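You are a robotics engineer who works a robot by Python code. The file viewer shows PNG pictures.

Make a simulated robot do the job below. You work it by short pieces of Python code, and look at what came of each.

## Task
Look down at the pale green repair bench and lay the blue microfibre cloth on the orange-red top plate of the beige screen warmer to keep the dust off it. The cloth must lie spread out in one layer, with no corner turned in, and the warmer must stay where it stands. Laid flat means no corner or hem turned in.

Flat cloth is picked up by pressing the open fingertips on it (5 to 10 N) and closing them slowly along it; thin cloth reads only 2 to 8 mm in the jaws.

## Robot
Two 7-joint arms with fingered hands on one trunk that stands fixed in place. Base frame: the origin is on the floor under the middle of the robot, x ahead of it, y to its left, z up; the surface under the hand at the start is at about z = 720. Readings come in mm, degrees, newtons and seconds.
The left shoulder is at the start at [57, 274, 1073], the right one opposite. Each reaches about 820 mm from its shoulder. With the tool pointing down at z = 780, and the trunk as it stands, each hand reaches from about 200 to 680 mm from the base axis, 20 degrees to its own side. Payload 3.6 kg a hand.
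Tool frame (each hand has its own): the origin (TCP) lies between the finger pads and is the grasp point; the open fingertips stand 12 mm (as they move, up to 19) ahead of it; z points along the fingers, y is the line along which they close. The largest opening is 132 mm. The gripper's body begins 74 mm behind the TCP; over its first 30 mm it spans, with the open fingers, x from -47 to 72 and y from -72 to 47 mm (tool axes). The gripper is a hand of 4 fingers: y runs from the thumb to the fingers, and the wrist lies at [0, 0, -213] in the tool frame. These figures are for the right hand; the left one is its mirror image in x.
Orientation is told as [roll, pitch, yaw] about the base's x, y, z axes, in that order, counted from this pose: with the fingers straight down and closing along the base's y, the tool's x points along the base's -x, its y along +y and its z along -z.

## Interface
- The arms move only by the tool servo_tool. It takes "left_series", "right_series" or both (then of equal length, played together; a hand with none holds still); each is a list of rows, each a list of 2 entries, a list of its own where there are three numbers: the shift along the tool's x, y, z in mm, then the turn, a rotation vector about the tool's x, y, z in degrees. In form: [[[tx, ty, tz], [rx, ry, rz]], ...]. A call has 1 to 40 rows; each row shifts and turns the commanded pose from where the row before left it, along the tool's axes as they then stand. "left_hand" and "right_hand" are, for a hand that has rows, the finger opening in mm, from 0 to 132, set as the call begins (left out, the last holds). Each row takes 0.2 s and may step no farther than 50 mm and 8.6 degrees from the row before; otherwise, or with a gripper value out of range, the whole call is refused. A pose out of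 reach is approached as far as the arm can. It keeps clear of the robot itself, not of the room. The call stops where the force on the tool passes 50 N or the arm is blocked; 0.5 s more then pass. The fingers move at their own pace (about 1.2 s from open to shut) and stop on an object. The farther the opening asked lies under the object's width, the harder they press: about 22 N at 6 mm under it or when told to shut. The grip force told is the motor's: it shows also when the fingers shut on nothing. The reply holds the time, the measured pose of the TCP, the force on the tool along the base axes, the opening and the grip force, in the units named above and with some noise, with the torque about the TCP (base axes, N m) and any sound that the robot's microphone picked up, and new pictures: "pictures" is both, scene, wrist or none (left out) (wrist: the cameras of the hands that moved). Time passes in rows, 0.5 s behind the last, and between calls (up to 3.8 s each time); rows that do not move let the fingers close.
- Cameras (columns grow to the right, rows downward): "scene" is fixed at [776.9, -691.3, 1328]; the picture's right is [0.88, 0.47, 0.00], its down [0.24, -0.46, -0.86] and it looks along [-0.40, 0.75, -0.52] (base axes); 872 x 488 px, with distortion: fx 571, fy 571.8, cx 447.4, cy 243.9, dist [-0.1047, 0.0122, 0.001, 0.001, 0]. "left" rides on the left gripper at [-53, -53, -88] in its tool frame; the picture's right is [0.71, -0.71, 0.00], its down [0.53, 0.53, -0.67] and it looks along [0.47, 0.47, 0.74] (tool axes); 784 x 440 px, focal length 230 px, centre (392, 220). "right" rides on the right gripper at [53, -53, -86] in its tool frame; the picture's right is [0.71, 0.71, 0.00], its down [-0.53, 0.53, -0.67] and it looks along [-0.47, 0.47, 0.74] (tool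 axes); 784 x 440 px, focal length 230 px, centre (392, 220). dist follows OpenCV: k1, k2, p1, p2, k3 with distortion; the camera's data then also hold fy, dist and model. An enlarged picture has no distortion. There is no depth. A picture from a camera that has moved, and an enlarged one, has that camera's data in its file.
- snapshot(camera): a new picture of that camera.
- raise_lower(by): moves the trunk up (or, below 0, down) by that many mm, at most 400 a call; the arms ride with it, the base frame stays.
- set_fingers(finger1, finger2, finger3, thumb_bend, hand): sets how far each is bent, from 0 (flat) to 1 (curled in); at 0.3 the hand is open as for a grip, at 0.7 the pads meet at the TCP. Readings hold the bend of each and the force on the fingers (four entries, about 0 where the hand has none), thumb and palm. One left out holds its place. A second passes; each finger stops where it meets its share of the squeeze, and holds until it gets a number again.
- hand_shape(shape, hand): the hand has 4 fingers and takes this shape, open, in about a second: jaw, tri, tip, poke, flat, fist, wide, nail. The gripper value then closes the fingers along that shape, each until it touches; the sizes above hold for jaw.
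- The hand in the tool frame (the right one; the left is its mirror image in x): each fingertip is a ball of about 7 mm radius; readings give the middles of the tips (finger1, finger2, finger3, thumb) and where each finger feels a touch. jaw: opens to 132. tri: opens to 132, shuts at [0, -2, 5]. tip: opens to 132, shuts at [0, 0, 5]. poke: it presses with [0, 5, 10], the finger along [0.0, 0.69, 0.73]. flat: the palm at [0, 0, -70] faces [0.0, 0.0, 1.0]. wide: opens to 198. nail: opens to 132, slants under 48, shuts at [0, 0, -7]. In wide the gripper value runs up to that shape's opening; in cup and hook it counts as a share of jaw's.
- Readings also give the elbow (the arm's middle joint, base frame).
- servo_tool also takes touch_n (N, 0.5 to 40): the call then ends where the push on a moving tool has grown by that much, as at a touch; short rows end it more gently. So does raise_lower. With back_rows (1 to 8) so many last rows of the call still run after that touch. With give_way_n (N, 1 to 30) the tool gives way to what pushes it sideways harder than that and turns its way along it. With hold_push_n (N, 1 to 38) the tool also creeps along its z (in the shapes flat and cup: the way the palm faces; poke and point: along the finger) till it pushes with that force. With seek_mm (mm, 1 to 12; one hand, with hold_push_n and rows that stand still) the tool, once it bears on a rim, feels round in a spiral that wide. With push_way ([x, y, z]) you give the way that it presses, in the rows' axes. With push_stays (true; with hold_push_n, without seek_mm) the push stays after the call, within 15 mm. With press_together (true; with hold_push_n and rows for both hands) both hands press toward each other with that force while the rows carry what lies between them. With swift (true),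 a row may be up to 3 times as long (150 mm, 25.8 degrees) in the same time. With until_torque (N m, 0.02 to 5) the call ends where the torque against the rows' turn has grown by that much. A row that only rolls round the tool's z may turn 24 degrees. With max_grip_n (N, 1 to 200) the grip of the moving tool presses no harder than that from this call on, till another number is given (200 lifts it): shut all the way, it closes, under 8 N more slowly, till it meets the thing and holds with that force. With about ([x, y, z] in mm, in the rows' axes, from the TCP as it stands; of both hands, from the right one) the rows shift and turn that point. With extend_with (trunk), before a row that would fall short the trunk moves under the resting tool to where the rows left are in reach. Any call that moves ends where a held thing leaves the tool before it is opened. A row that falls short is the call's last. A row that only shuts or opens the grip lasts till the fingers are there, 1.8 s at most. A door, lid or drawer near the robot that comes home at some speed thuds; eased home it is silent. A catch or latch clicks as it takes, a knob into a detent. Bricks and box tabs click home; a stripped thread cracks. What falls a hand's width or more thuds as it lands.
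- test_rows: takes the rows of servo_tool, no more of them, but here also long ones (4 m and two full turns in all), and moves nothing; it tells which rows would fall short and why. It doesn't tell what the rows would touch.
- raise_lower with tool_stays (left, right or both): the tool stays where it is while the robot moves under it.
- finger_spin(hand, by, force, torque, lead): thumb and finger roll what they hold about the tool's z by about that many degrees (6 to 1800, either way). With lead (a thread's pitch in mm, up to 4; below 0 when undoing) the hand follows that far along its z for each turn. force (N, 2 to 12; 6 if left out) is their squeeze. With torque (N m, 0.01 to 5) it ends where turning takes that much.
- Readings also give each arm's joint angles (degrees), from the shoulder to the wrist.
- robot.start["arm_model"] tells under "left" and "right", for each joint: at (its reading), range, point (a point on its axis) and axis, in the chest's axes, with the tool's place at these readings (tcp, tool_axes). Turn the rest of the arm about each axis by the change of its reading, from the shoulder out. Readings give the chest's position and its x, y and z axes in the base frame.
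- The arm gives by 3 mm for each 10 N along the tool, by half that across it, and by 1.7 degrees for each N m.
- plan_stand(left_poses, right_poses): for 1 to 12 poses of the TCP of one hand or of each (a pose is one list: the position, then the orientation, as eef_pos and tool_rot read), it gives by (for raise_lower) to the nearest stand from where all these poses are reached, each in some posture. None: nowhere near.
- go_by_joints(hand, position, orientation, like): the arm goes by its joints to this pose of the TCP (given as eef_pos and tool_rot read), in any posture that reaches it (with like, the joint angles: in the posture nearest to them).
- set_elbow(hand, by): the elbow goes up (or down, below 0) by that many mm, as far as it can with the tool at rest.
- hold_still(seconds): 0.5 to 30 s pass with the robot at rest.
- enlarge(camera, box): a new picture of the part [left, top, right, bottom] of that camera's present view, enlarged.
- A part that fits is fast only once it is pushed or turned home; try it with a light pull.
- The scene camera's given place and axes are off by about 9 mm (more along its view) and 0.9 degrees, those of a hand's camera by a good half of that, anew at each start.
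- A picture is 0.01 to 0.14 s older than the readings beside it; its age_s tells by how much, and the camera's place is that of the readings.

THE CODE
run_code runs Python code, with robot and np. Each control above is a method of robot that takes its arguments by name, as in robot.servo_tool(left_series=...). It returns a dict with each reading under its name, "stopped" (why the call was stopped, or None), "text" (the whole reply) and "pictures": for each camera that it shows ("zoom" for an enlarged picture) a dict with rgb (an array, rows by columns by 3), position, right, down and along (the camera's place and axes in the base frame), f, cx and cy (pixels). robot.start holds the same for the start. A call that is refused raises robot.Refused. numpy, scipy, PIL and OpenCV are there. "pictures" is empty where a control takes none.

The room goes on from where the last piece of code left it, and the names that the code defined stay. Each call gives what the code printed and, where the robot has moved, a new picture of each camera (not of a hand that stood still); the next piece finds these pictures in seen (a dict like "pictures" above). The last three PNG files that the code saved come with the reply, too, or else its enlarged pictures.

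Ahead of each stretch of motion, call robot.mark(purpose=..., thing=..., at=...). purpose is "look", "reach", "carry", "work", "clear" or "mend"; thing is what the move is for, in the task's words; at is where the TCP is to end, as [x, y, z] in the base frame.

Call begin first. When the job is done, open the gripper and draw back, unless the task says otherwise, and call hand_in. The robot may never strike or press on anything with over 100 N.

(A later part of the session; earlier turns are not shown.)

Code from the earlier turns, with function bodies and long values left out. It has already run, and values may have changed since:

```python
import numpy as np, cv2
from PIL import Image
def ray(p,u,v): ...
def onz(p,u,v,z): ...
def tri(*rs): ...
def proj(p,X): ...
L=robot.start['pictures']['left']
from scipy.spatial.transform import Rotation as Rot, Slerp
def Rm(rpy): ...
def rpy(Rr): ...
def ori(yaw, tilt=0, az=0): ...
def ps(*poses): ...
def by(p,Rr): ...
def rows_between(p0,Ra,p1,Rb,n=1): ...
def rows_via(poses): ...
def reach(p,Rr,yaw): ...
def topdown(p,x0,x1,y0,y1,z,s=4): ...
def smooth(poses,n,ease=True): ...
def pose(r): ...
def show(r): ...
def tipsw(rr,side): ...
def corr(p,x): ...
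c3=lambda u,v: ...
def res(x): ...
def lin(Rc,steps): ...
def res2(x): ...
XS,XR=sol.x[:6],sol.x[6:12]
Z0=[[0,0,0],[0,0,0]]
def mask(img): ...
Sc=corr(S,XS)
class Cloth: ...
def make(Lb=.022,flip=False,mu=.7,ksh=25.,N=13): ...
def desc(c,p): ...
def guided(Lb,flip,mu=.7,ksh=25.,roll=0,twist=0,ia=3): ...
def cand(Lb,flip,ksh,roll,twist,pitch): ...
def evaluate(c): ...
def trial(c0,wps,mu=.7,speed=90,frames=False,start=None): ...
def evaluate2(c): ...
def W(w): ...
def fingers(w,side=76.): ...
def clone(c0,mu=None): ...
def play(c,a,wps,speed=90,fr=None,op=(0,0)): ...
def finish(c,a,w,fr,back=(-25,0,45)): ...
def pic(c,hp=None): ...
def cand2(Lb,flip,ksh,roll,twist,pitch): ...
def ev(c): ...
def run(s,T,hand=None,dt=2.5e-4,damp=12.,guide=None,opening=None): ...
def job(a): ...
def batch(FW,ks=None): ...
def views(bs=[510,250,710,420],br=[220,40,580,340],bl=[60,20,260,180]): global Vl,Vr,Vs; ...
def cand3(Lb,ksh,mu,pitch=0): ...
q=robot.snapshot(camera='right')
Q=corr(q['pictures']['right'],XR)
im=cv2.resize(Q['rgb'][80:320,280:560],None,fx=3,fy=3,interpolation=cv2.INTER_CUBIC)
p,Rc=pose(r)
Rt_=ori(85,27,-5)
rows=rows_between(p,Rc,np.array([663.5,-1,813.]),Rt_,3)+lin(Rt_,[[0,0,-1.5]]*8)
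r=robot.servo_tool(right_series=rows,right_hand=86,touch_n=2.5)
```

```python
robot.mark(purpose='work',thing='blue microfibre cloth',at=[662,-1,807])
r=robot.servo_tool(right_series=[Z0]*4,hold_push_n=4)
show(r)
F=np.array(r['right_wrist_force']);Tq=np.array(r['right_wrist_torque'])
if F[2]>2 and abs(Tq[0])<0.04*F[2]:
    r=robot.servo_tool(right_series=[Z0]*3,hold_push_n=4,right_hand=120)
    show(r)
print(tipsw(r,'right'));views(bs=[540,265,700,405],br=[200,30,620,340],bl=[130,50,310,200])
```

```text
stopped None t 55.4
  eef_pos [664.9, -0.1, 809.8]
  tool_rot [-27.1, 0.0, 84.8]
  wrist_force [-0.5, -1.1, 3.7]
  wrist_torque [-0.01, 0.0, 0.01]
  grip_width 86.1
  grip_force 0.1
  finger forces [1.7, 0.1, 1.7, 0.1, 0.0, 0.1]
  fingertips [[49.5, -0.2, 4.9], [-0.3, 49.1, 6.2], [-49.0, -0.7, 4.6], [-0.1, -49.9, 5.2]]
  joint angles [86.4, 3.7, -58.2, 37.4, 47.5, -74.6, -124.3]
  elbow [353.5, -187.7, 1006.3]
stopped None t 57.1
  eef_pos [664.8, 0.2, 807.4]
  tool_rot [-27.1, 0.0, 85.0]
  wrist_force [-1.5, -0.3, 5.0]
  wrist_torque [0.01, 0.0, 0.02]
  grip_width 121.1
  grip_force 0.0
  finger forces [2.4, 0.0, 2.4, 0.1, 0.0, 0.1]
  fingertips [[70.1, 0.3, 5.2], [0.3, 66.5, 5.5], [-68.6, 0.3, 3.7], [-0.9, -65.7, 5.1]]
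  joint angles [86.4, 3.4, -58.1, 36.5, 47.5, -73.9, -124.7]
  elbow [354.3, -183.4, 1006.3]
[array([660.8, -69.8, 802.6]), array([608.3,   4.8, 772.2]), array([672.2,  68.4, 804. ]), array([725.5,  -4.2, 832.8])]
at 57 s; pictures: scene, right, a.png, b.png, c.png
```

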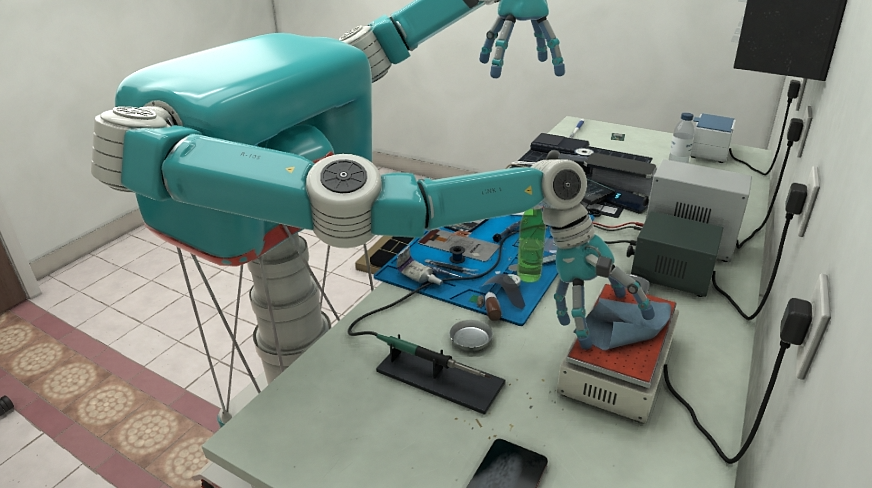

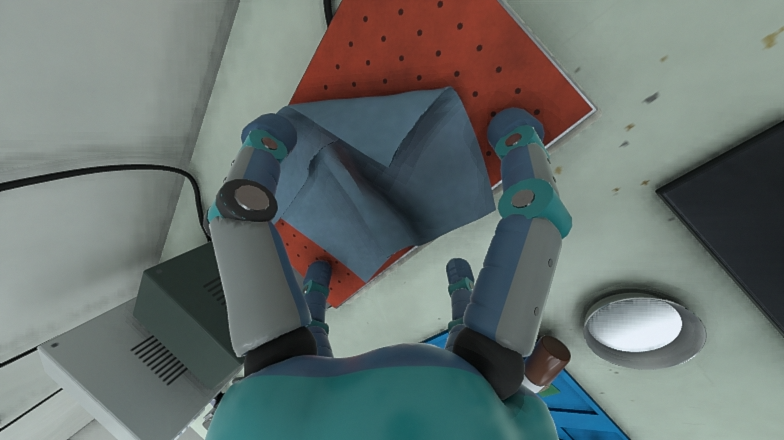

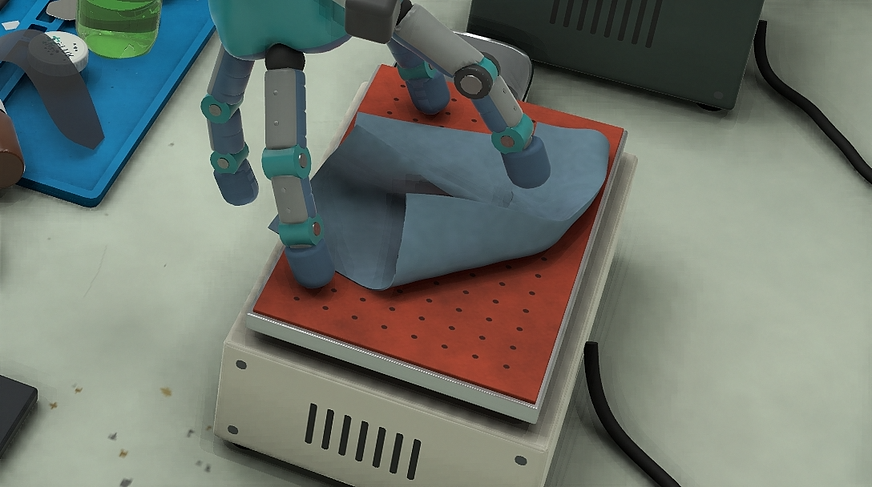

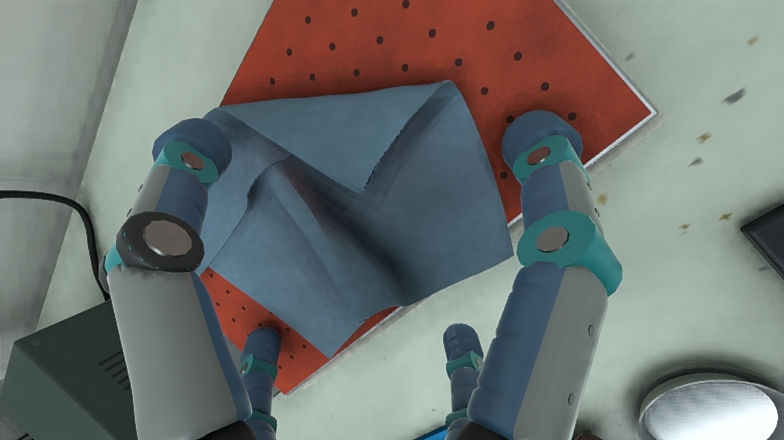

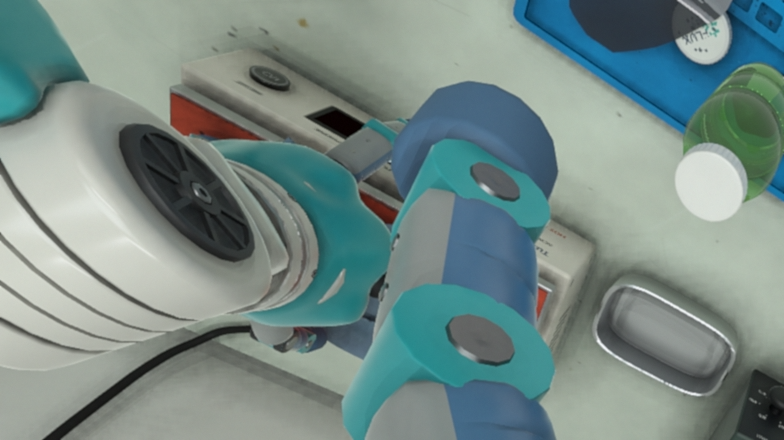

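```python
p,Rc=pose(r)
robot.mark(purpose='mend',thing='blue microfibre cloth',at=[661,-1,808])
r=robot.servo_tool(right_series=lin(Rc,[[-2,-.5,6],[-2,-.5,4]]))
p,Rc=pose(r)
r=robot.servo_tool(right_series=[Z0]*2+lin(Rc,[[0,0,-1.5]]*8),right_hand=72,touch_n=3)
show(r)
r=robot.servo_tool(right_series=[Z0]*4,hold_push_n=8)
show(r)
B0=corr(robot.enlarge(camera='scene',box=[555,285,685,365])['pictures']['zoom'],XS)
robot.mark(purpose='work',thing='blue microfibre cloth',at=[662,-1,808])
r=robot.servo_tool(right_series=[Z0],right_hand=84)
show(r)
B1=corr(robot.enlarge(camera='scene',box=[555,285,685,365])['pictures']['zoom'],XS)
print(tipsw(r,'right'))
Image.fromarray(np.vstack([B0['rgb'],B1['rgb']])).save('a.png')
```

```text
stopped stopped in row 9 (right hand): the force on the tool changed by as much as was asked; the commanded pose now lies on the row's line, as far along as the tool got t 61.2
  eef_pos [661.6, -1.3, 810.0]
  tool_rot [-27.0, 0.1, 84.8]
  wrist_force [-0.1, -0.5, -0.4]
  wrist_torque [0.02, -0.02, 0.01]
  grip_width 72.2
  grip_force 0.0
  finger forces [0.1, 0.0, 0.4, 0.1, 0.1, 0.0]
  fingertips [[43.6, -0.1, 5.2], [-0.7, 41.7, 5.1], [-42.5, -1.1, 5.1], [0.0, -43.5, 4.4]]
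  joint angles [85.7, 4.8, -58.1, 40.1, 47.2, -75.6, -123.3]
  elbow [354.8, -194.4, 1004.6]
stopped None t 62.2
  eef_pos [661.7, -2.2, 808.4]
  tool_rot [-27.2, 0.1, 84.9]
  wrist_force [-2.5, -0.3, 7.8]
  wrist_torque [-0.15, 0.06, -0.06]
  grip_width 72.2
  grip_force 0.1
  finger forces [5.1, 0.0, 2.1, 0.1, 0.0, 0.0]
  fingertips [[43.6, -0.1, 5.2], [-0.7, 41.7, 5.1], [-41.6, -0.7, 5.3], [0.0, -43.5, 4.4]]
  joint angles [85.9, 4.3, -58.1, 38.9, 47.1, -75.0, -123.7]
  elbow [353.3, -190.7, 1007.3]
stopped None t 63.8
  eef_pos [662.6, -0.2, 809.2]
  tool_rot [-27.1, 0.1, 84.8]
  wrist_force [-0.5, 0.2, 0.1]
  wrist_torque [0.01, -0.03, 0.02]
  grip_width 84.4
  grip_force 0.1
  finger forces [0.0, 0.1, 0.1, 0.1, 0.0, 0.0]
  fingertips [[48.9, -0.5, 5.5], [0.1, 48.8, 5.1], [-50.8, 0.3, 5.4], [-0.7, -49.1, 5.0]]
  joint angles [86.0, 4.3, -58.0, 39.0, 47.2, -75.3, -123.7]
  elbow [353.3, -190.7, 1007.3]
[array([661.1, -49.2, 804.6]), array([621.6,   3.4, 782.4]), array([669.4,  50.2, 804.2]), array([708.5,  -3.6, 827.1])]
at 64 s; pictures: scene, right, a.png
```

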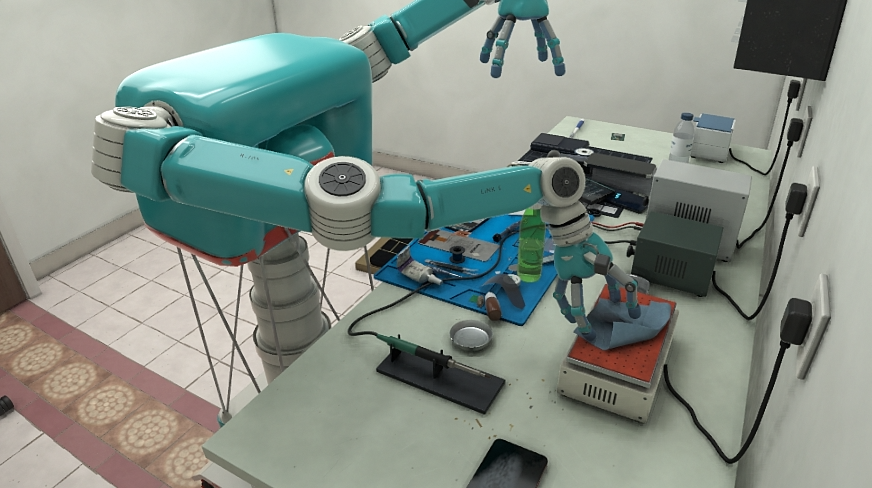

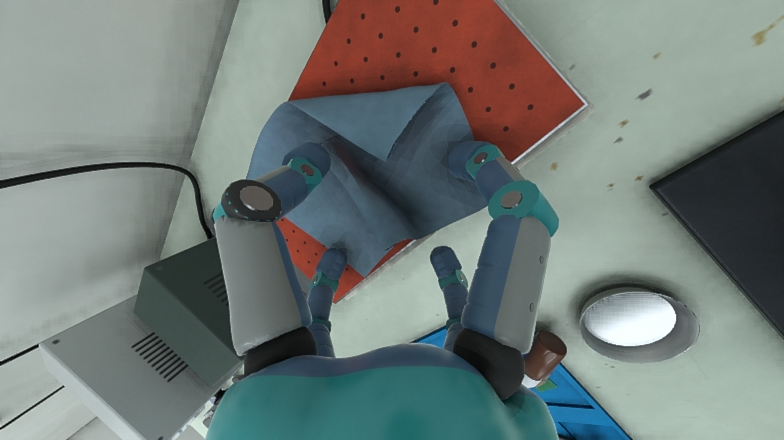

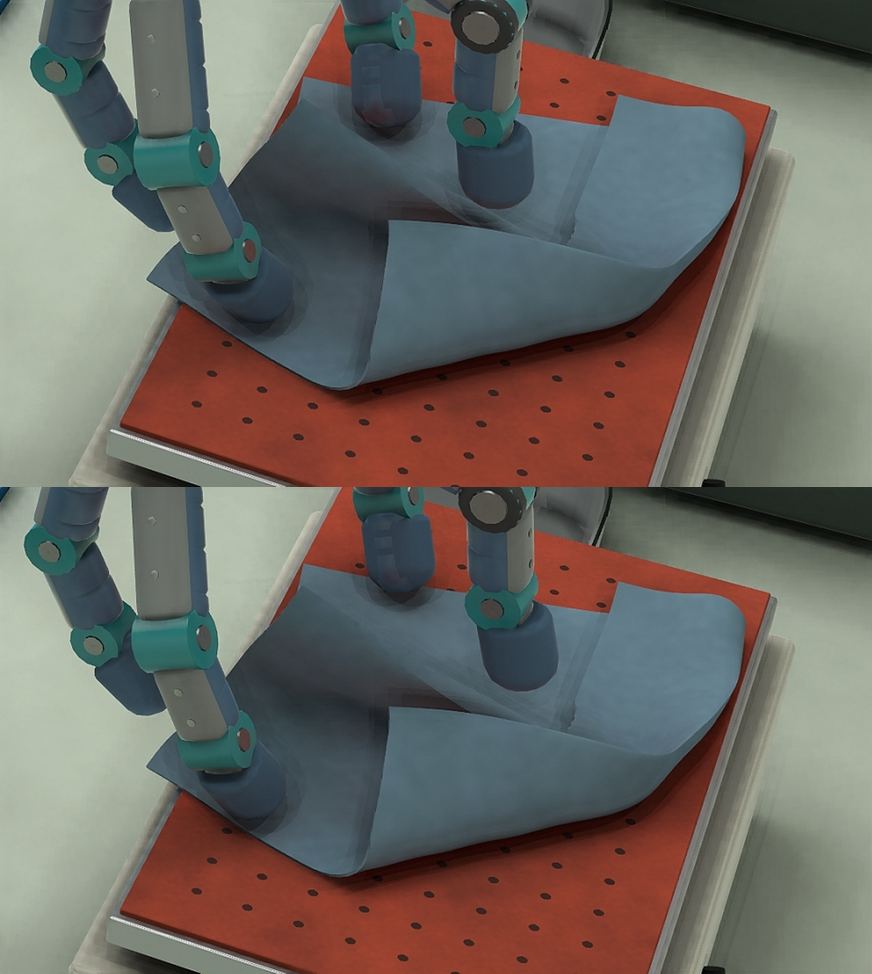

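```python
p,Rc=pose(r)
robot.mark(purpose='work',thing='blue microfibre cloth',at=[662,-1,807])
r=robot.servo_tool(right_series=lin(Rc,[[0,0,-2],[0,0,-1.2]]))
show(r)
if r['right_wrist_force'][2]<4.5:
    r=robot.servo_tool(right_series=lin(Rc,[[0,0,-1.3]]));show(r)
if r['right_wrist_force'][2]>4:
    r=robot.servo_tool(right_series=[Z0],right_hand=98);show(r)
B1=corr(robot.enlarge(camera='scene',box=[555,285,685,365])['pictures']['zoom'],XS)
print(tipsw(r,'right'))
Image.fromarray(np.vstack([B0['rgb'],B1['rgb']])).save('a.png')
```

```text
stopped None t 64.6
  eef_pos [662.3, -1.4, 809.9]
  tool_rot [-27.4, -0.1, 84.9]
  wrist_force [-1.5, 0.2, 11.8]
  wrist_torque [-0.03, 0.02, -0.06]
  grip_width 84.2
  grip_force 0.1
  finger forces [6.5, 0.0, 5.5, 0.0, 0.0, 0.0]
  fingertips [[48.9, -0.5, 5.5], [0.1, 48.8, 5.1], [-49.2, 0.0, 4.8], [-0.7, -49.1, 5.0]]
  joint angles [85.8, 4.1, -58.1, 38.6, 46.8, -74.7, -123.8]
  elbow [352.4, -188.7, 1005.3]
stopped None t 66.6
  eef_pos [663.3, -1.7, 809.2]
  tool_rot [-27.4, -0.1, 84.9]
  wrist_force [-0.3, -0.8, -0.1]
  wrist_torque [0.0, -0.03, -0.01]
  grip_width 98.8
  grip_force 0.0
  finger forces [0.1, 0.1, 0.1, 0.0, 0.0, 0.1]
  fingertips [[57.1, -0.8, 4.4], [-0.8, 55.4, 5.0], [-55.8, 0.0, 5.0], [0.1, -55.8, 5.1]]
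  joint angles [85.9, 4.2, -58.0, 38.8, 46.9, -74.8, -123.7]
  elbow [352.7, -186.0, 1007.5]
[array([660.9, -58.8, 805.6]), array([616.7,   3.3, 779.3]), array([670.6,  53.7, 804.9]), array([715. ,  -6.4, 830.4])]
at 67 s; pictures: scene, right, a.png
```

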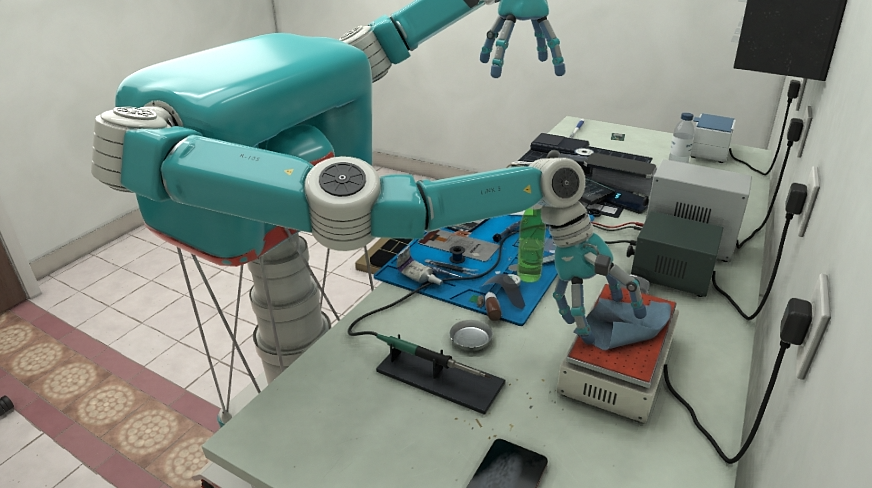

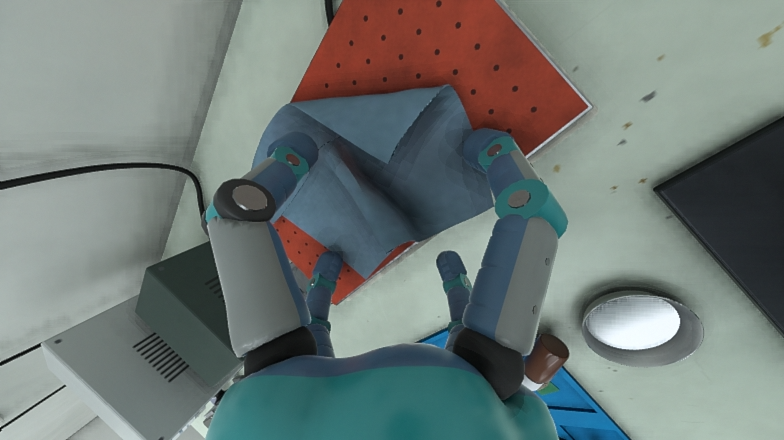

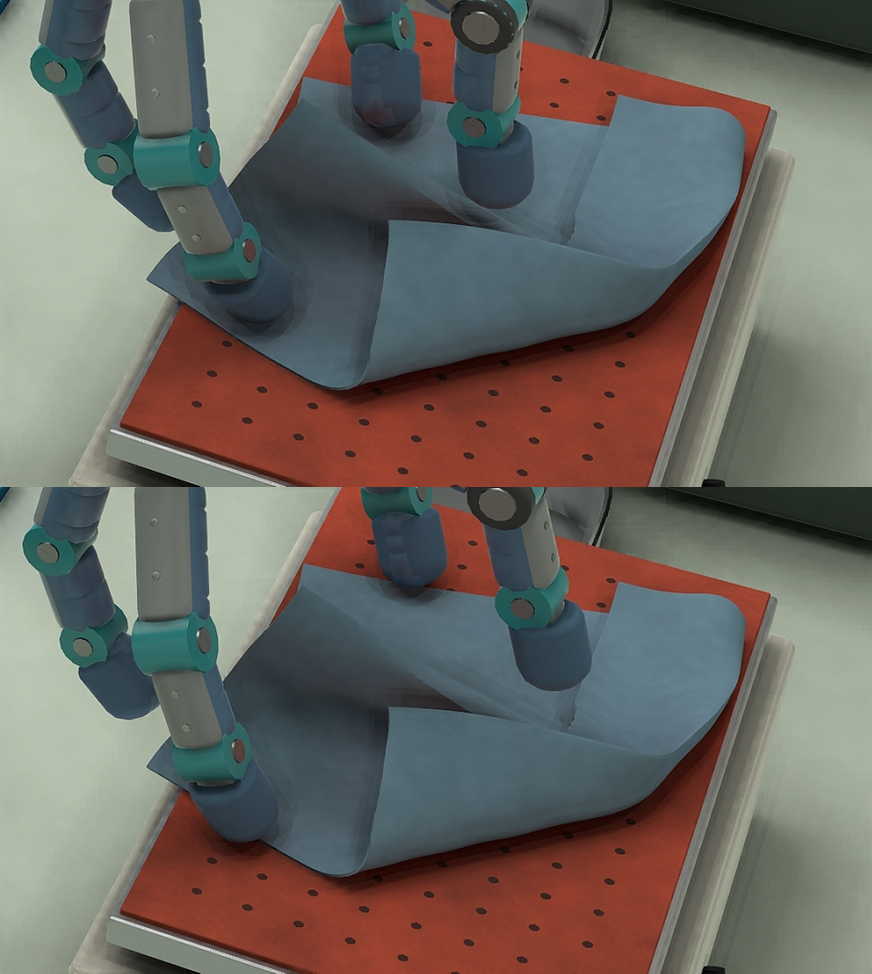

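```python
def Rx(a): return Rot.from_euler('x',a,degrees=True).as_matrix()
def tcp_for(tipw,Rr,tip): return np.array(tipw,float)-Rr@np.array(tip,float)
p,Rc=pose(r);t1=np.array([56.5,-.3,4.8])
Rd=Rx(5)@ori(87,28,-3)
a_=tcp_for([662,-43,810],Rd,t1);print(a_)
robot.mark(purpose='reach',thing='blue microfibre cloth',at=[float(x) for x in a_-[0,0,5]])
rows=smooth([(p,Rc),(p+[0,4,9],Rx(1.5)@ori(86,27.5,-4)),(a_+[0,0,2],Rd)],4,ease=False)+lin(Rd,[[0,0,-2.5]]+[[0,0,-1.5]]*7)
print(robot.test_rows(right_series=rows)['text'])
r=robot.servo_tool(right_series=rows,touch_n=2.5)
show(r);print(tipsw(r,'right'))
p,Rc=pose(r);tw=tipsw(r,'right')[0]
d=np.array([655,-62,0])-[tw[0],tw[1],0]
robot.mark(purpose='work',thing='blue microfibre cloth',at=[float(x) for x in p+d])
r=robot.servo_tool(right_series=[Z0]*2+lin(Rc,[d/7]*7),hold_push_n=3.5)
show(r);print(tipsw(r,'right'));views(bs=[540,265,700,405],br=[200,30,620,340],bl=[130,50,310,200])
```

```text
[662.4  13.  819. ]
every row is in reach
right fingertips at the last pose, as now bent (base frame): [[662.0, -44.0, 791.0], [616.0, 18.0, 770.0], [668.0, 69.0, 800.0], [715.0, 8.0, 821.0]]
stopped stopped in row 7 (right hand): the force on the tool changed by as much as was asked; the commanded pose now lies on the row's line, as far along as the tool got t 68.5
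  eef_pos [663.4, 12.2, 814.5]
  tool_rot [-27.3, -4.8, 87.0]
  wrist_force [-0.3, -0.6, -0.3]
  wrist_torque [0.01, -0.02, 0.02]
  grip_width 97.8
  grip_force 0.1
  finger forces [0.0, 0.0, 0.0, 0.0, 0.0, 0.0]
  fingertips [[55.9, 0.2, 4.8], [-0.8, 55.4, 5.0], [-56.0, -0.1, 5.8], [0.1, -55.8, 5.1]]
  joint angles [84.6, 5.7, -56.0, 42.3, 48.1, -72.7, -124.1]
  elbow [356.9, -196.3, 1002.4]
[array([662.5, -43.2, 805.5]), array([616.7,  17.9, 784.8]), array([669.1,  68.2, 814.1]), array([715.2,   7.6, 835.5])]
stopped None t 70.8
  eef_pos [656.7, -2.0, 814.0]
  tool_rot [-27.6, -4.6, 87.4]
  wrist_force [1.0, 4.0, 5.8]
  wrist_torque [-0.25, -0.04, 0.06]
  grip_width 96.4
  grip_force 0.0
  finger forces [6.4, 0.1, 0.0, 0.1, 0.1, 0.1]
  fingertips [[54.1, -0.3, 5.3], [-0.8, 55.4, 5.0], [-56.0, -0.1, 5.8], [0.1, -55.8, 5.1]]
  joint angles [82.1, 9.8, -56.3, 50.2, 47.4, -74.8, -122.2]
  elbow [357.4, -223.4, 994.0]
[array([657. , -55.6, 805.1]), array([610.1,   3.3, 784.1]), array([662. ,  54. , 813.4]), array([708.4,  -6.2, 835.3])]
at 71 s; pictures: scene, right, a.png, b.png, c.png
```

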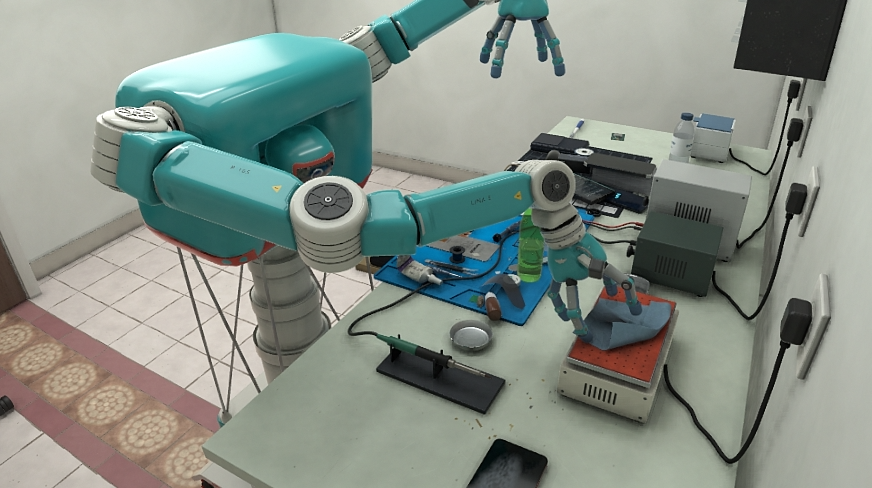

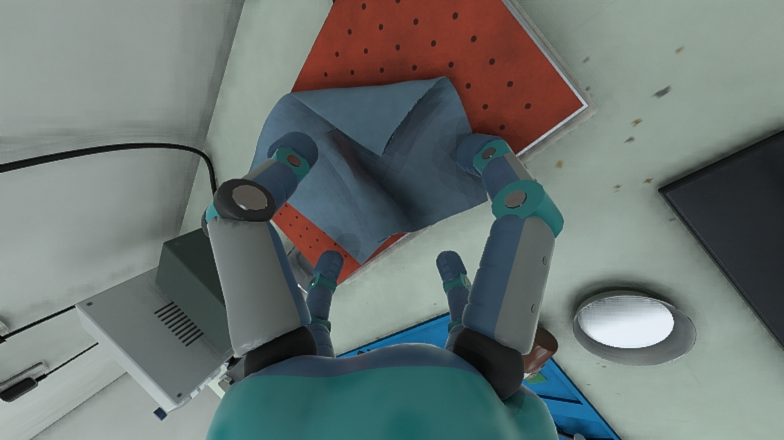

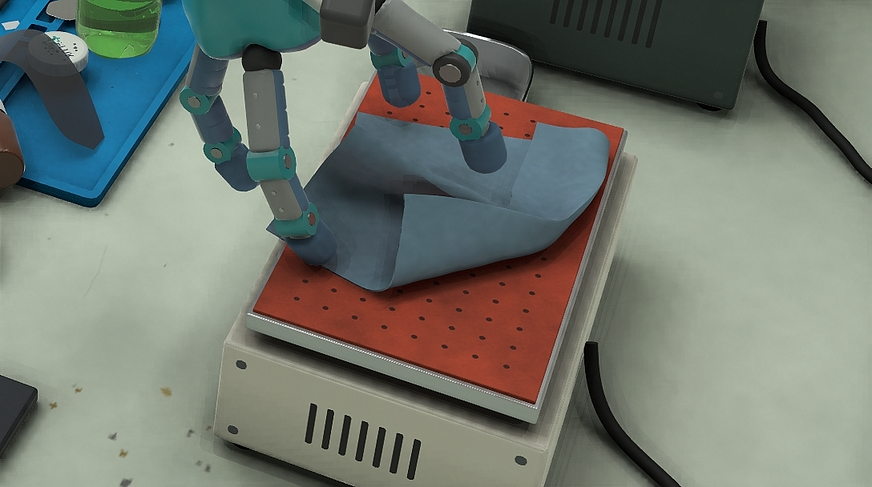

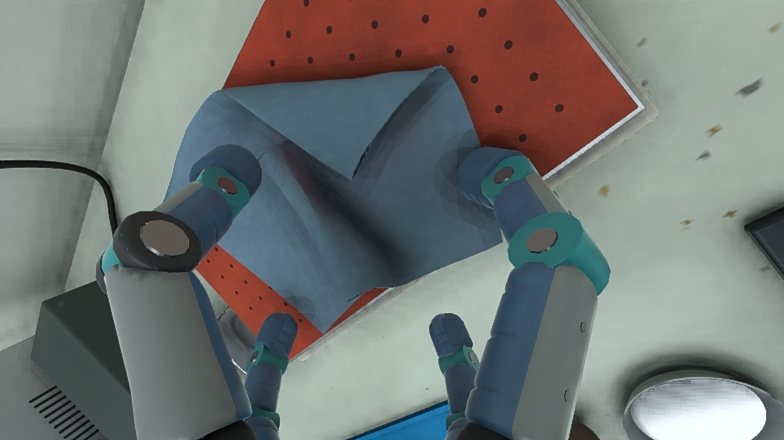

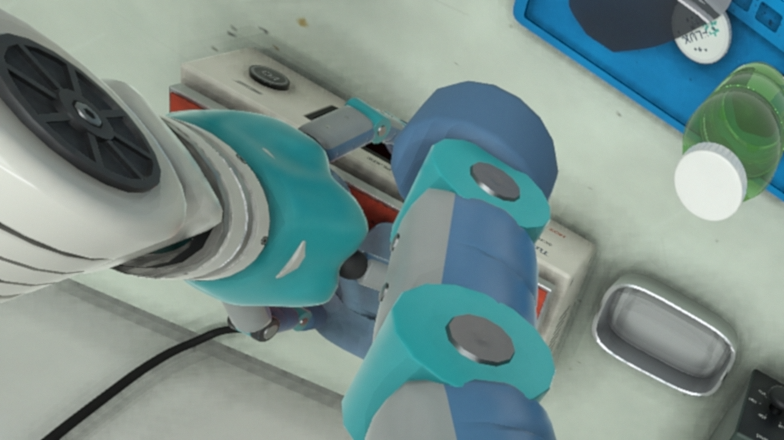

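```python
B2=corr(robot.enlarge(camera='scene',box=[555,285,685,365])['pictures']['zoom'],XS)
im=np.dstack([B1['rgb'][...,2],B2['rgb'][...,2],B2['rgb'][...,2]])
Image.fromarray(np.vstack([B2['rgb'],np.clip(im*1.6,0,255).astype('u1')])).save('a.png')
C2=corr(robot.enlarge(camera='right',box=[420,100,530,210])['pictures']['zoom'],XR)
Image.fromarray(C2['rgb']).save('b.png')
print(r['text'].split('chest axes')[1])
```

```text
: [[0.9969, 0.0, -0.0792], [0.0, 1.0, -0.0005], [0.0792, 0.0005, 0.9969]]
at 71 s; pictures: a.png, b.png
```

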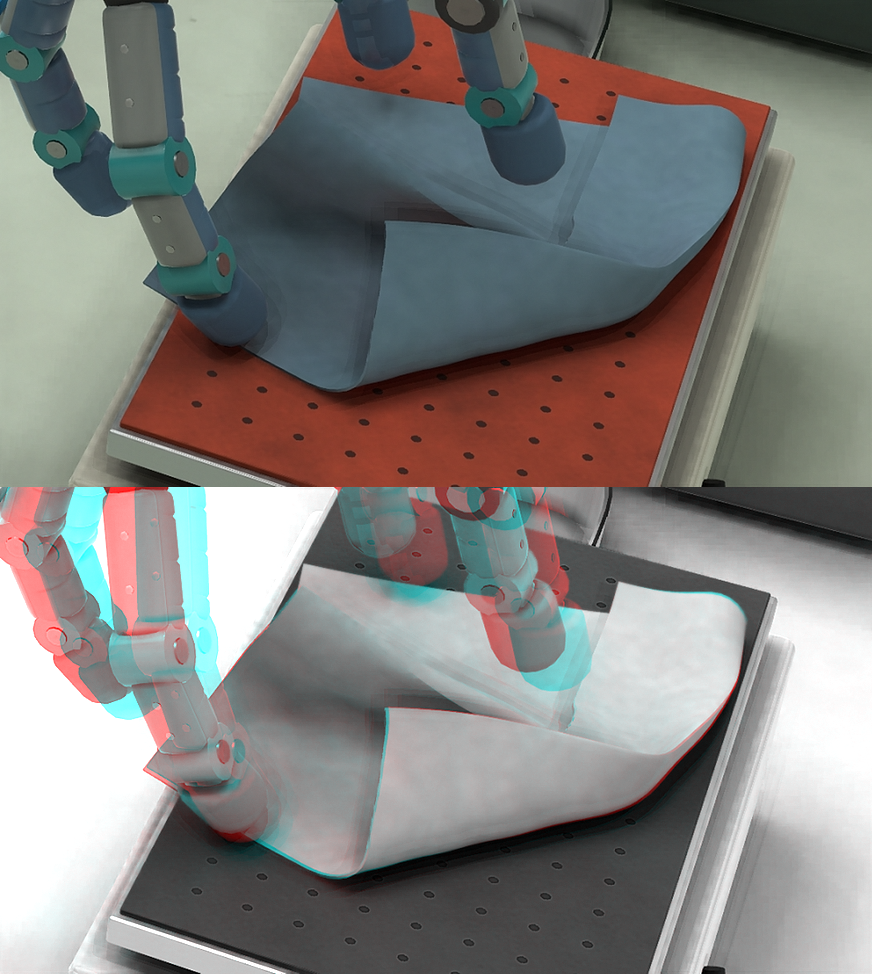

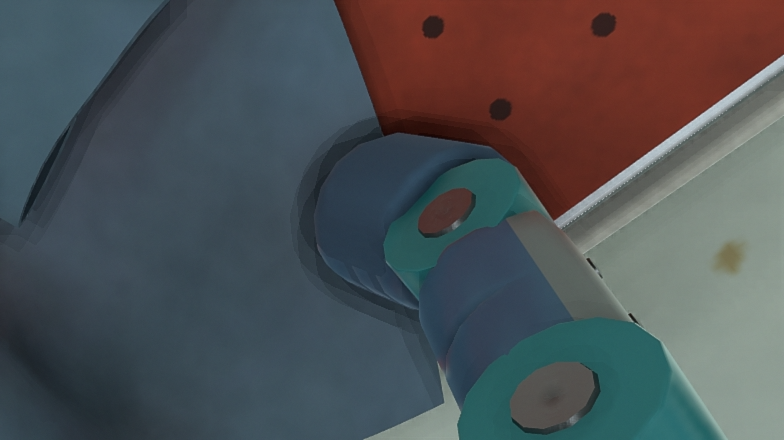

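```python
Dl=robot.enlarge(camera='left',box=[170,75,250,150])['pictures']['zoom']
Dr=corr(robot.enlarge(camera='right',box=[320,165,450,275])['pictures']['zoom'],XR)
Ds=corr(robot.enlarge(camera='scene',box=[570,285,650,340])['pictures']['zoom'],XS)
for n,v in zip('abc',(Ds,Dr,Dl)): Image.fromarray(v['rgb']).save(n+'.png')
```

```text
at 71 s; pictures: a.png, b.png, c.png
```

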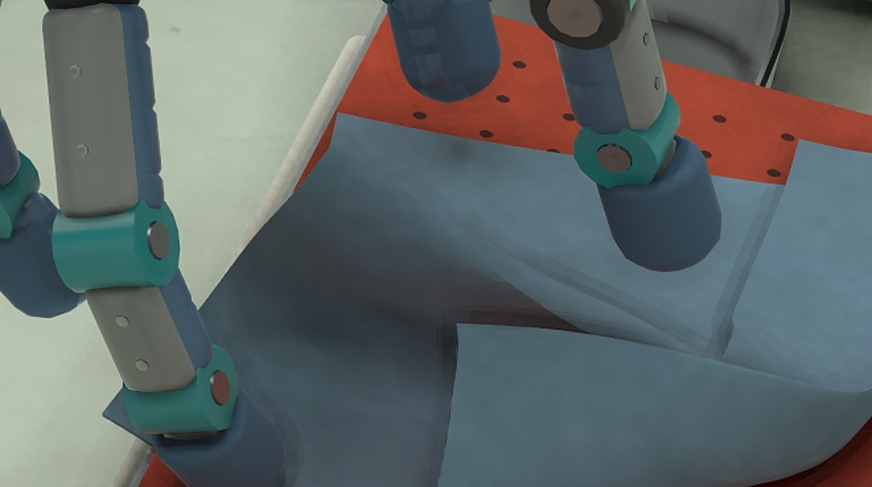

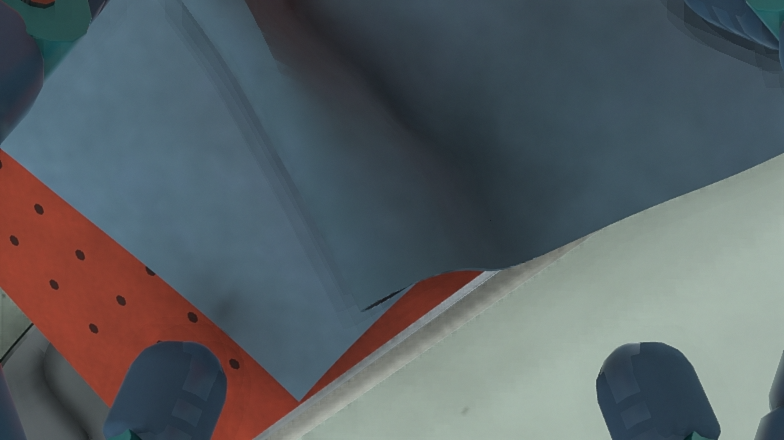

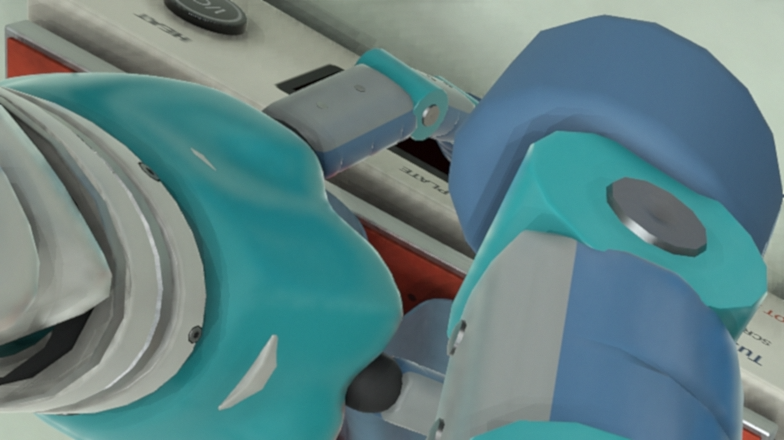

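```python
P0=np.array([643.2,-96.5,794]);off=np.array([171,92])-proj(Vl,P0);print(off, proj(Vl,[633.5,-45,794])+off)
hemL=np.array([(291,137),(320,158),(345,178),(355,192),(355,203),(348,211),(335,216),(328,226),(331,234),(342,238),(358,236),(372,229),(380,224),(392,224)],float)-off
hemR=np.array([(784,153),(700,188),(600,232),(520,265),(490,270),(460,271),(435,277),(405,289),(380,301),(362,311)],float)
hemR2=np.array([(410,287),(350,345),(300,401)],float)
def dense(c,n=20): return np.concatenate([np.linspace(a,b,n) for a,b in zip(c[:-1],c[1:])])
for uv in hemL:
    out=[]
    for cv_ in (hemR,hemR2):
        c_=[tri(ray(Vl,*uv),ray(Dr,*w)) for w in dense(cv_,8)]
        k=int(np.argmin([e[0] for _,e in c_]));out.append((c_[k][0],round(c_[k][1][0],1)))
    print(uv+off,out)
print([onz(Dr,*uv,795) for uv in hemR2])
print('scene ridge',[tri(ray(Ds,*a),ray(Dr,*b)) for a,b in [((332,146),(385,298)),((510,284),(275,60))]])
```

```text
[6.7 8.5] [289.1 139. ]
[291. 137.] [(array([630.2, -43.2, 796.1]), 0.2), (array([632.7, -19.6, 825. ]), 21.7)]
[320. 158.] [(array([633.1, -29.5, 796.2]), 0.1), (array([635.6, -11.8, 818.1]), 17.2)]
[345. 178.] [(array([635.9, -16.5, 797.5]), 0.1), (array([638.6,  -4.4, 812.2]), 12.7)]
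[355. 192.] [(array([638.5,  -9.1, 801.3]), 0.2), (array([641. ,  -1. , 810.8]), 9.3)]
[355. 203.] [(array([641.2,  -6.1, 806.4]), 0.0), (array([643.4,  -0.5, 812.7]), 6.6)]
[348. 211.] [(array([644. ,  -6. , 812.2]), 0.1), (array([645.4,  -2. , 816.8]), 4.6)]
[335. 216.] [(array([646.3,  -8.3, 818.9]), 0.1), (array([647. ,  -5.2, 822.5]), 3.4)]
[328. 226.] [(array([649.2,  -7.5, 825.7]), 0.0), (array([649.3,  -6.5, 826.9]), 1.0)]
[331. 234.] [(array([650.7,  -4.1, 828.9]), 0.1), (array([650. ,  -3.9, 829.5]), 0.1)]
[342. 238.] [(array([651. ,   0.1, 827.1]), 0.0), (array([649.7,   0.7, 828.6]), 0.2)]
[358. 236.] [(array([650.1,   3.9, 820.2]), 0.0), (array([648.9,   4.4, 821.5]), 0.2)]
[372. 229.] [(array([648.1,   5.8, 811.3]), 0.1), (array([648.1,   5.7, 811.2]), 0.0)]
[380. 224.] [(array([646.6,   6.6, 805.6]), 0.1), (array([646.7,   7.7, 807.1]), 1.3)]
[392. 224.] [(array([646.1,  10.1, 800.7]), 0.0), (array([646.1,  11.3, 802.3]), 1.2)]
[array([646.2,  17.6, 795. ]), array([644.5,  36. , 795. ]), array([641.7,  54.7, 795. ])]
scene ridge [(array([653.1,  -2.9, 829.2]), [2.1237081149544874, 2.1237081149543515]), (array([686.3,  -0.5, 809.3]), [1.267070948805913, 1.2670709488060066])]
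at 71 s; pictures: none, as the robot has not moved
```

```python
Es=corr(robot.enlarge(camera='scene',box=[590,292,680,352])['pictures']['zoom'],XS)
Er=corr(robot.enlarge(camera='right',box=[270,65,470,180])['pictures']['zoom'],XR)
Image.fromarray(Es['rgb']).save('a.png');Image.fromarray(Er['rgb']).save('b.png')
print('green box bottom',[onz(Sc,*uv,722) for uv in [(700,296),(632,273)]])
o,d=ray(Sc,714,254);b0=onz(Sc,702,296,722);print('top',o+d*(b0[1]-o[1])/d[1])
print('bottle',tri(ray(Sc,534,200),ray(L,329,124)),onz(Sc,530,275,725))
print('FR',tri(ray(Vs,404,195),ray(Vr,355,177)),tri(ray(Vs,390,286),ray(Vr,441,68)))
```

```text
green box bottom [array([790.7, 244.6, 722. ]), array([661., 263., 722.])]
top [795.3 246.3 812.8]
bottle (array([490.1, 156.9, 887. ]), [1.2423423979808734, 1.242342397980759]) [489.3 163.2 725. ]
FR (array([682.6, -27.9, 818.7]), [1.5414952915763391, 1.5414952915762634]) (array([689.1, -66.3, 801.7]), [1.4220025808431351, 1.4220025808432613])
at 71 s; pictures: a.png, b.png
```

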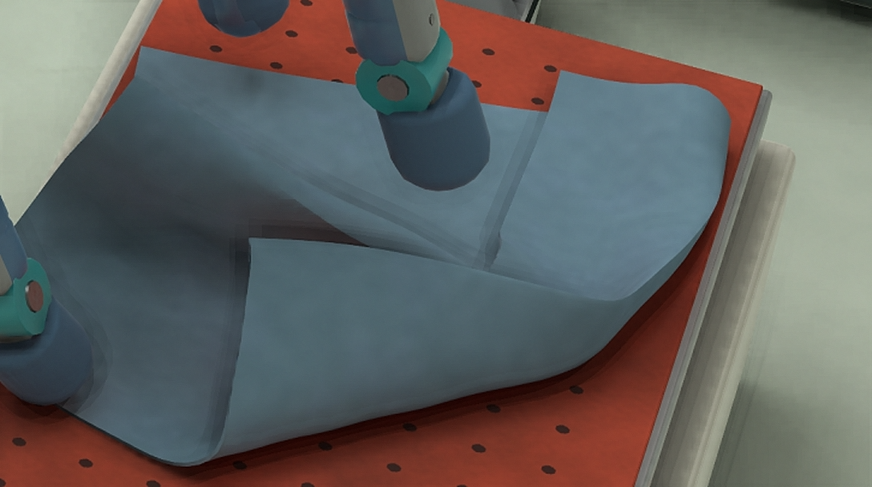

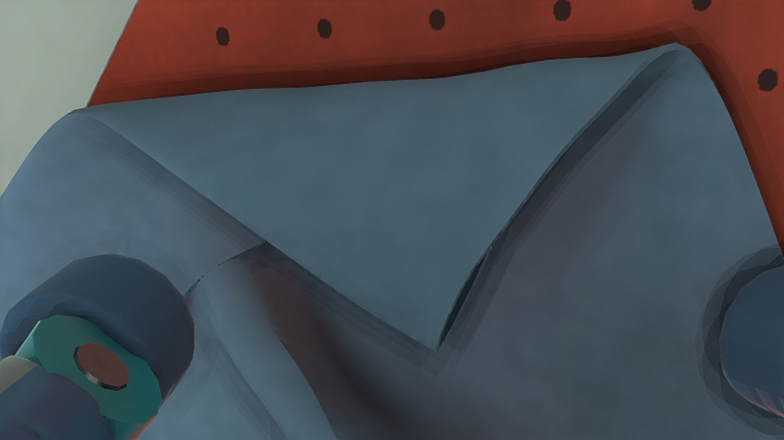

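```python
Fs=corr(robot.enlarge(camera='scene',box=[550,320,620,385])['pictures']['zoom'],XS)
Fr=corr(robot.enlarge(camera='right',box=[480,75,620,215])['pictures']['zoom'],XR)
Fl=robot.enlarge(camera='left',box=[160,55,230,105])['pictures']['zoom']
for n,v in zip('abc',(Fs,Fr,Fl)): Image.fromarray(v['rgb']).save(n+'.png')
```

```text
at 71 s; pictures: a.png, b.png, c.png
```

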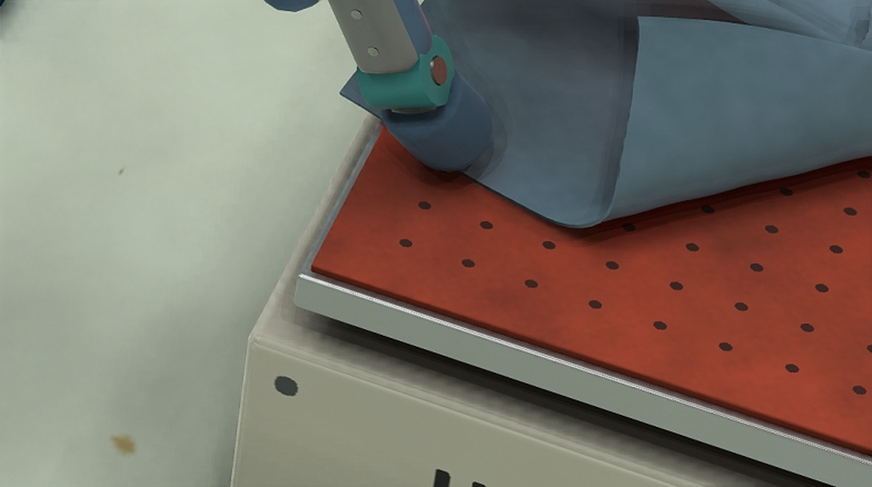

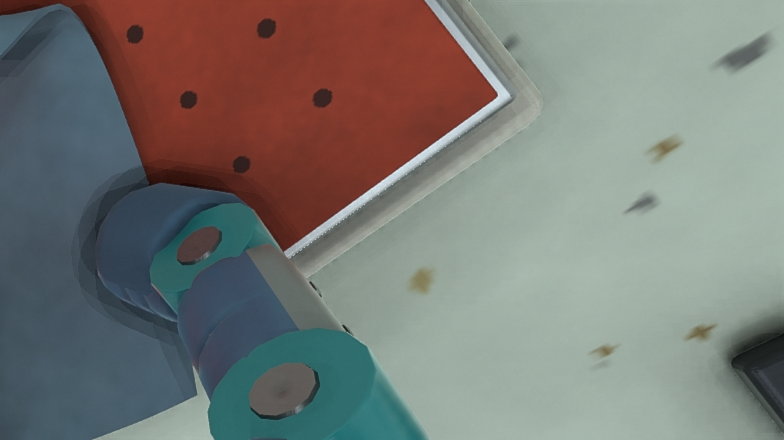

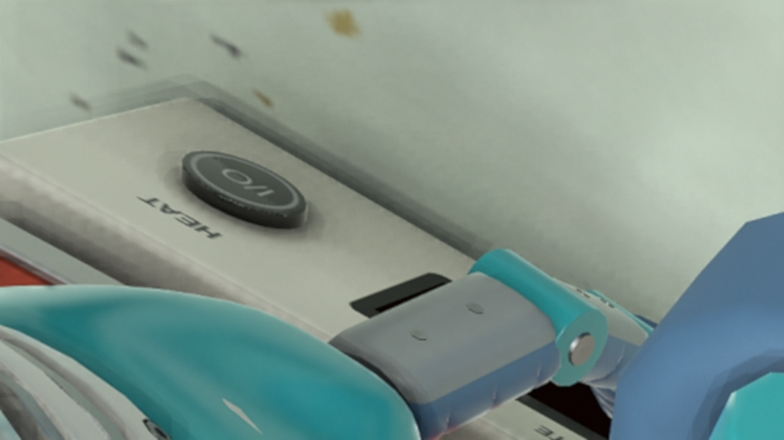

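```python
for nm,a_,b_ in [('red corner',(312,268),(497,96)),('frame top',(299,275),(512,96)),('body top',(251,338),(541,105)),('RR',(339,93),(197,396)),('hole',(405,243),(322,98)),('hole2',(424,205),(241,164)),('hole3',(468,263),(266,28))]:
    print(nm,tri(ray(Fs,*a_),ray(Fr,*b_)))
o,d=ray(Fs,294,305);print('frame bottom',o+d*(-98.5-o[1])/d[1])
o,d=ray(Fl,244,185);print('button',o+d*(634-o[0])/d[0])
p,Rc=pose(r);print(tipsw(r,'right')[0],proj(Fs,tipsw(r,'right')[0]),proj(Fr,tipsw(r,'right')[0]))
print([onz(Fr,*uv,795) for uv in [(95,439),(147,180)]],[onz(Dr,*uv,796) for uv in [(784,153),(700,188),(600,232)]])
```

```text
red corner (array([642. , -97.4, 794.9]), [1.6333274515417349, 1.6333274515416232])
frame top (array([640.3, -98.8, 793.5]), [1.3613195121387458, 1.361319512138523])
body top (array([ 634.1, -103.6,  778.7]), [1.1921755312959745, 1.1921755312960807])
RR (array([631. , -45.8, 794.9]), [1.5823109216593054, 1.5823109216595102])
hole (array([655.8, -83.4, 795.3]), [1.398928279973269, 1.3989282799734941])
hole2 (array([655.9, -71.3, 795.3]), [1.3676308679078382, 1.3676308679078875])
hole3 (array([668. , -83.4, 795.2]), [1.3845071296717977, 1.3845071296716516])
frame bottom [641.4 -98.5 785.4]
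button [634.  -76.3 751.5]
[657.  -55.6 805.1] [451.7 117.5] [133.3 236.5]
[array([633.1, -27.4, 795. ]), array([661.9, -60.7, 795. ])] [array([630.1, -43.3, 796. ]), array([632.5, -31.6, 796. ]), array([635.5, -15.8, 796. ])]
at 71 s; pictures: none, as the robot has not moved
```

```python
p,Rc=pose(r)
robot.mark(purpose='mend',thing='blue microfibre cloth',at=[656,-2,823])
rows=smooth([(p,Rc),(p+[0,3,6],Rx(3)@ori(88,27.5,-2)),W((656,-1,823,90,27,0))],3,ease=False)
r=robot.servo_tool(right_series=rows)
show(r)
r=robot.set_fingers(finger1=.85,finger3=.85,hand='right')
show(r);print(r['right_bend'],tipsw(r,'right'));views(bs=[540,265,700,405],br=[200,30,620,340],bl=[130,50,310,200])
```

```text
stopped None t 71.9
  eef_pos [657.4, -5.6, 819.0]
  tool_rot [-26.6, -0.1, 89.6]
  wrist_force [-0.1, 0.7, 0.4]
  wrist_torque [-0.01, 0.0, -0.04]
  grip_width 99.6
  grip_force 0.1
  finger forces [0.0, 0.0, 0.0, 0.0, 0.1, 0.0]
  fingertips [[55.7, 0.6, 5.1], [-0.8, 55.4, 5.0], [-56.0, -0.1, 5.8], [0.1, -55.8, 5.1]]
  joint angles [84.4, 8.3, -57.3, 46.7, 48.3, -77.0, -126.6]
  elbow [361.6, -214.5, 1002.5]
stopped None t 73.2
  eef_pos [657.2, -5.1, 819.3]
  tool_rot [-26.6, -0.2, 89.6]
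  wrist_force [0.5, 0.3, 0.8]
  wrist_torque [0.0, 0.01, 0.01]
  grip_width 48.1
  grip_force 0.1
  finger forces [0.0, 0.0, 0.0, 0.0, 0.0, 0.0]
  fingertips [[28.8, 0.4, 3.7], [-0.8, 55.4, 5.0], [-28.6, -0.2, 5.1], [0.1, -55.8, 5.1]]
  joint angles [84.4, 8.3, -57.2, 46.8, 48.3, -77.0, -126.5]
  elbow [361.6, -214.5, 1002.5]
[0.57, 0.41, 0.57, 0.42] [array([658.3, -33.9, 815.7]), array([609.9,  -3.9, 790. ]), array([659.9,  23.5, 814.9]), array([709.4,  -5.6, 839.7])]
at 73 s; pictures: scene, right, a.png, b.png, c.png
```

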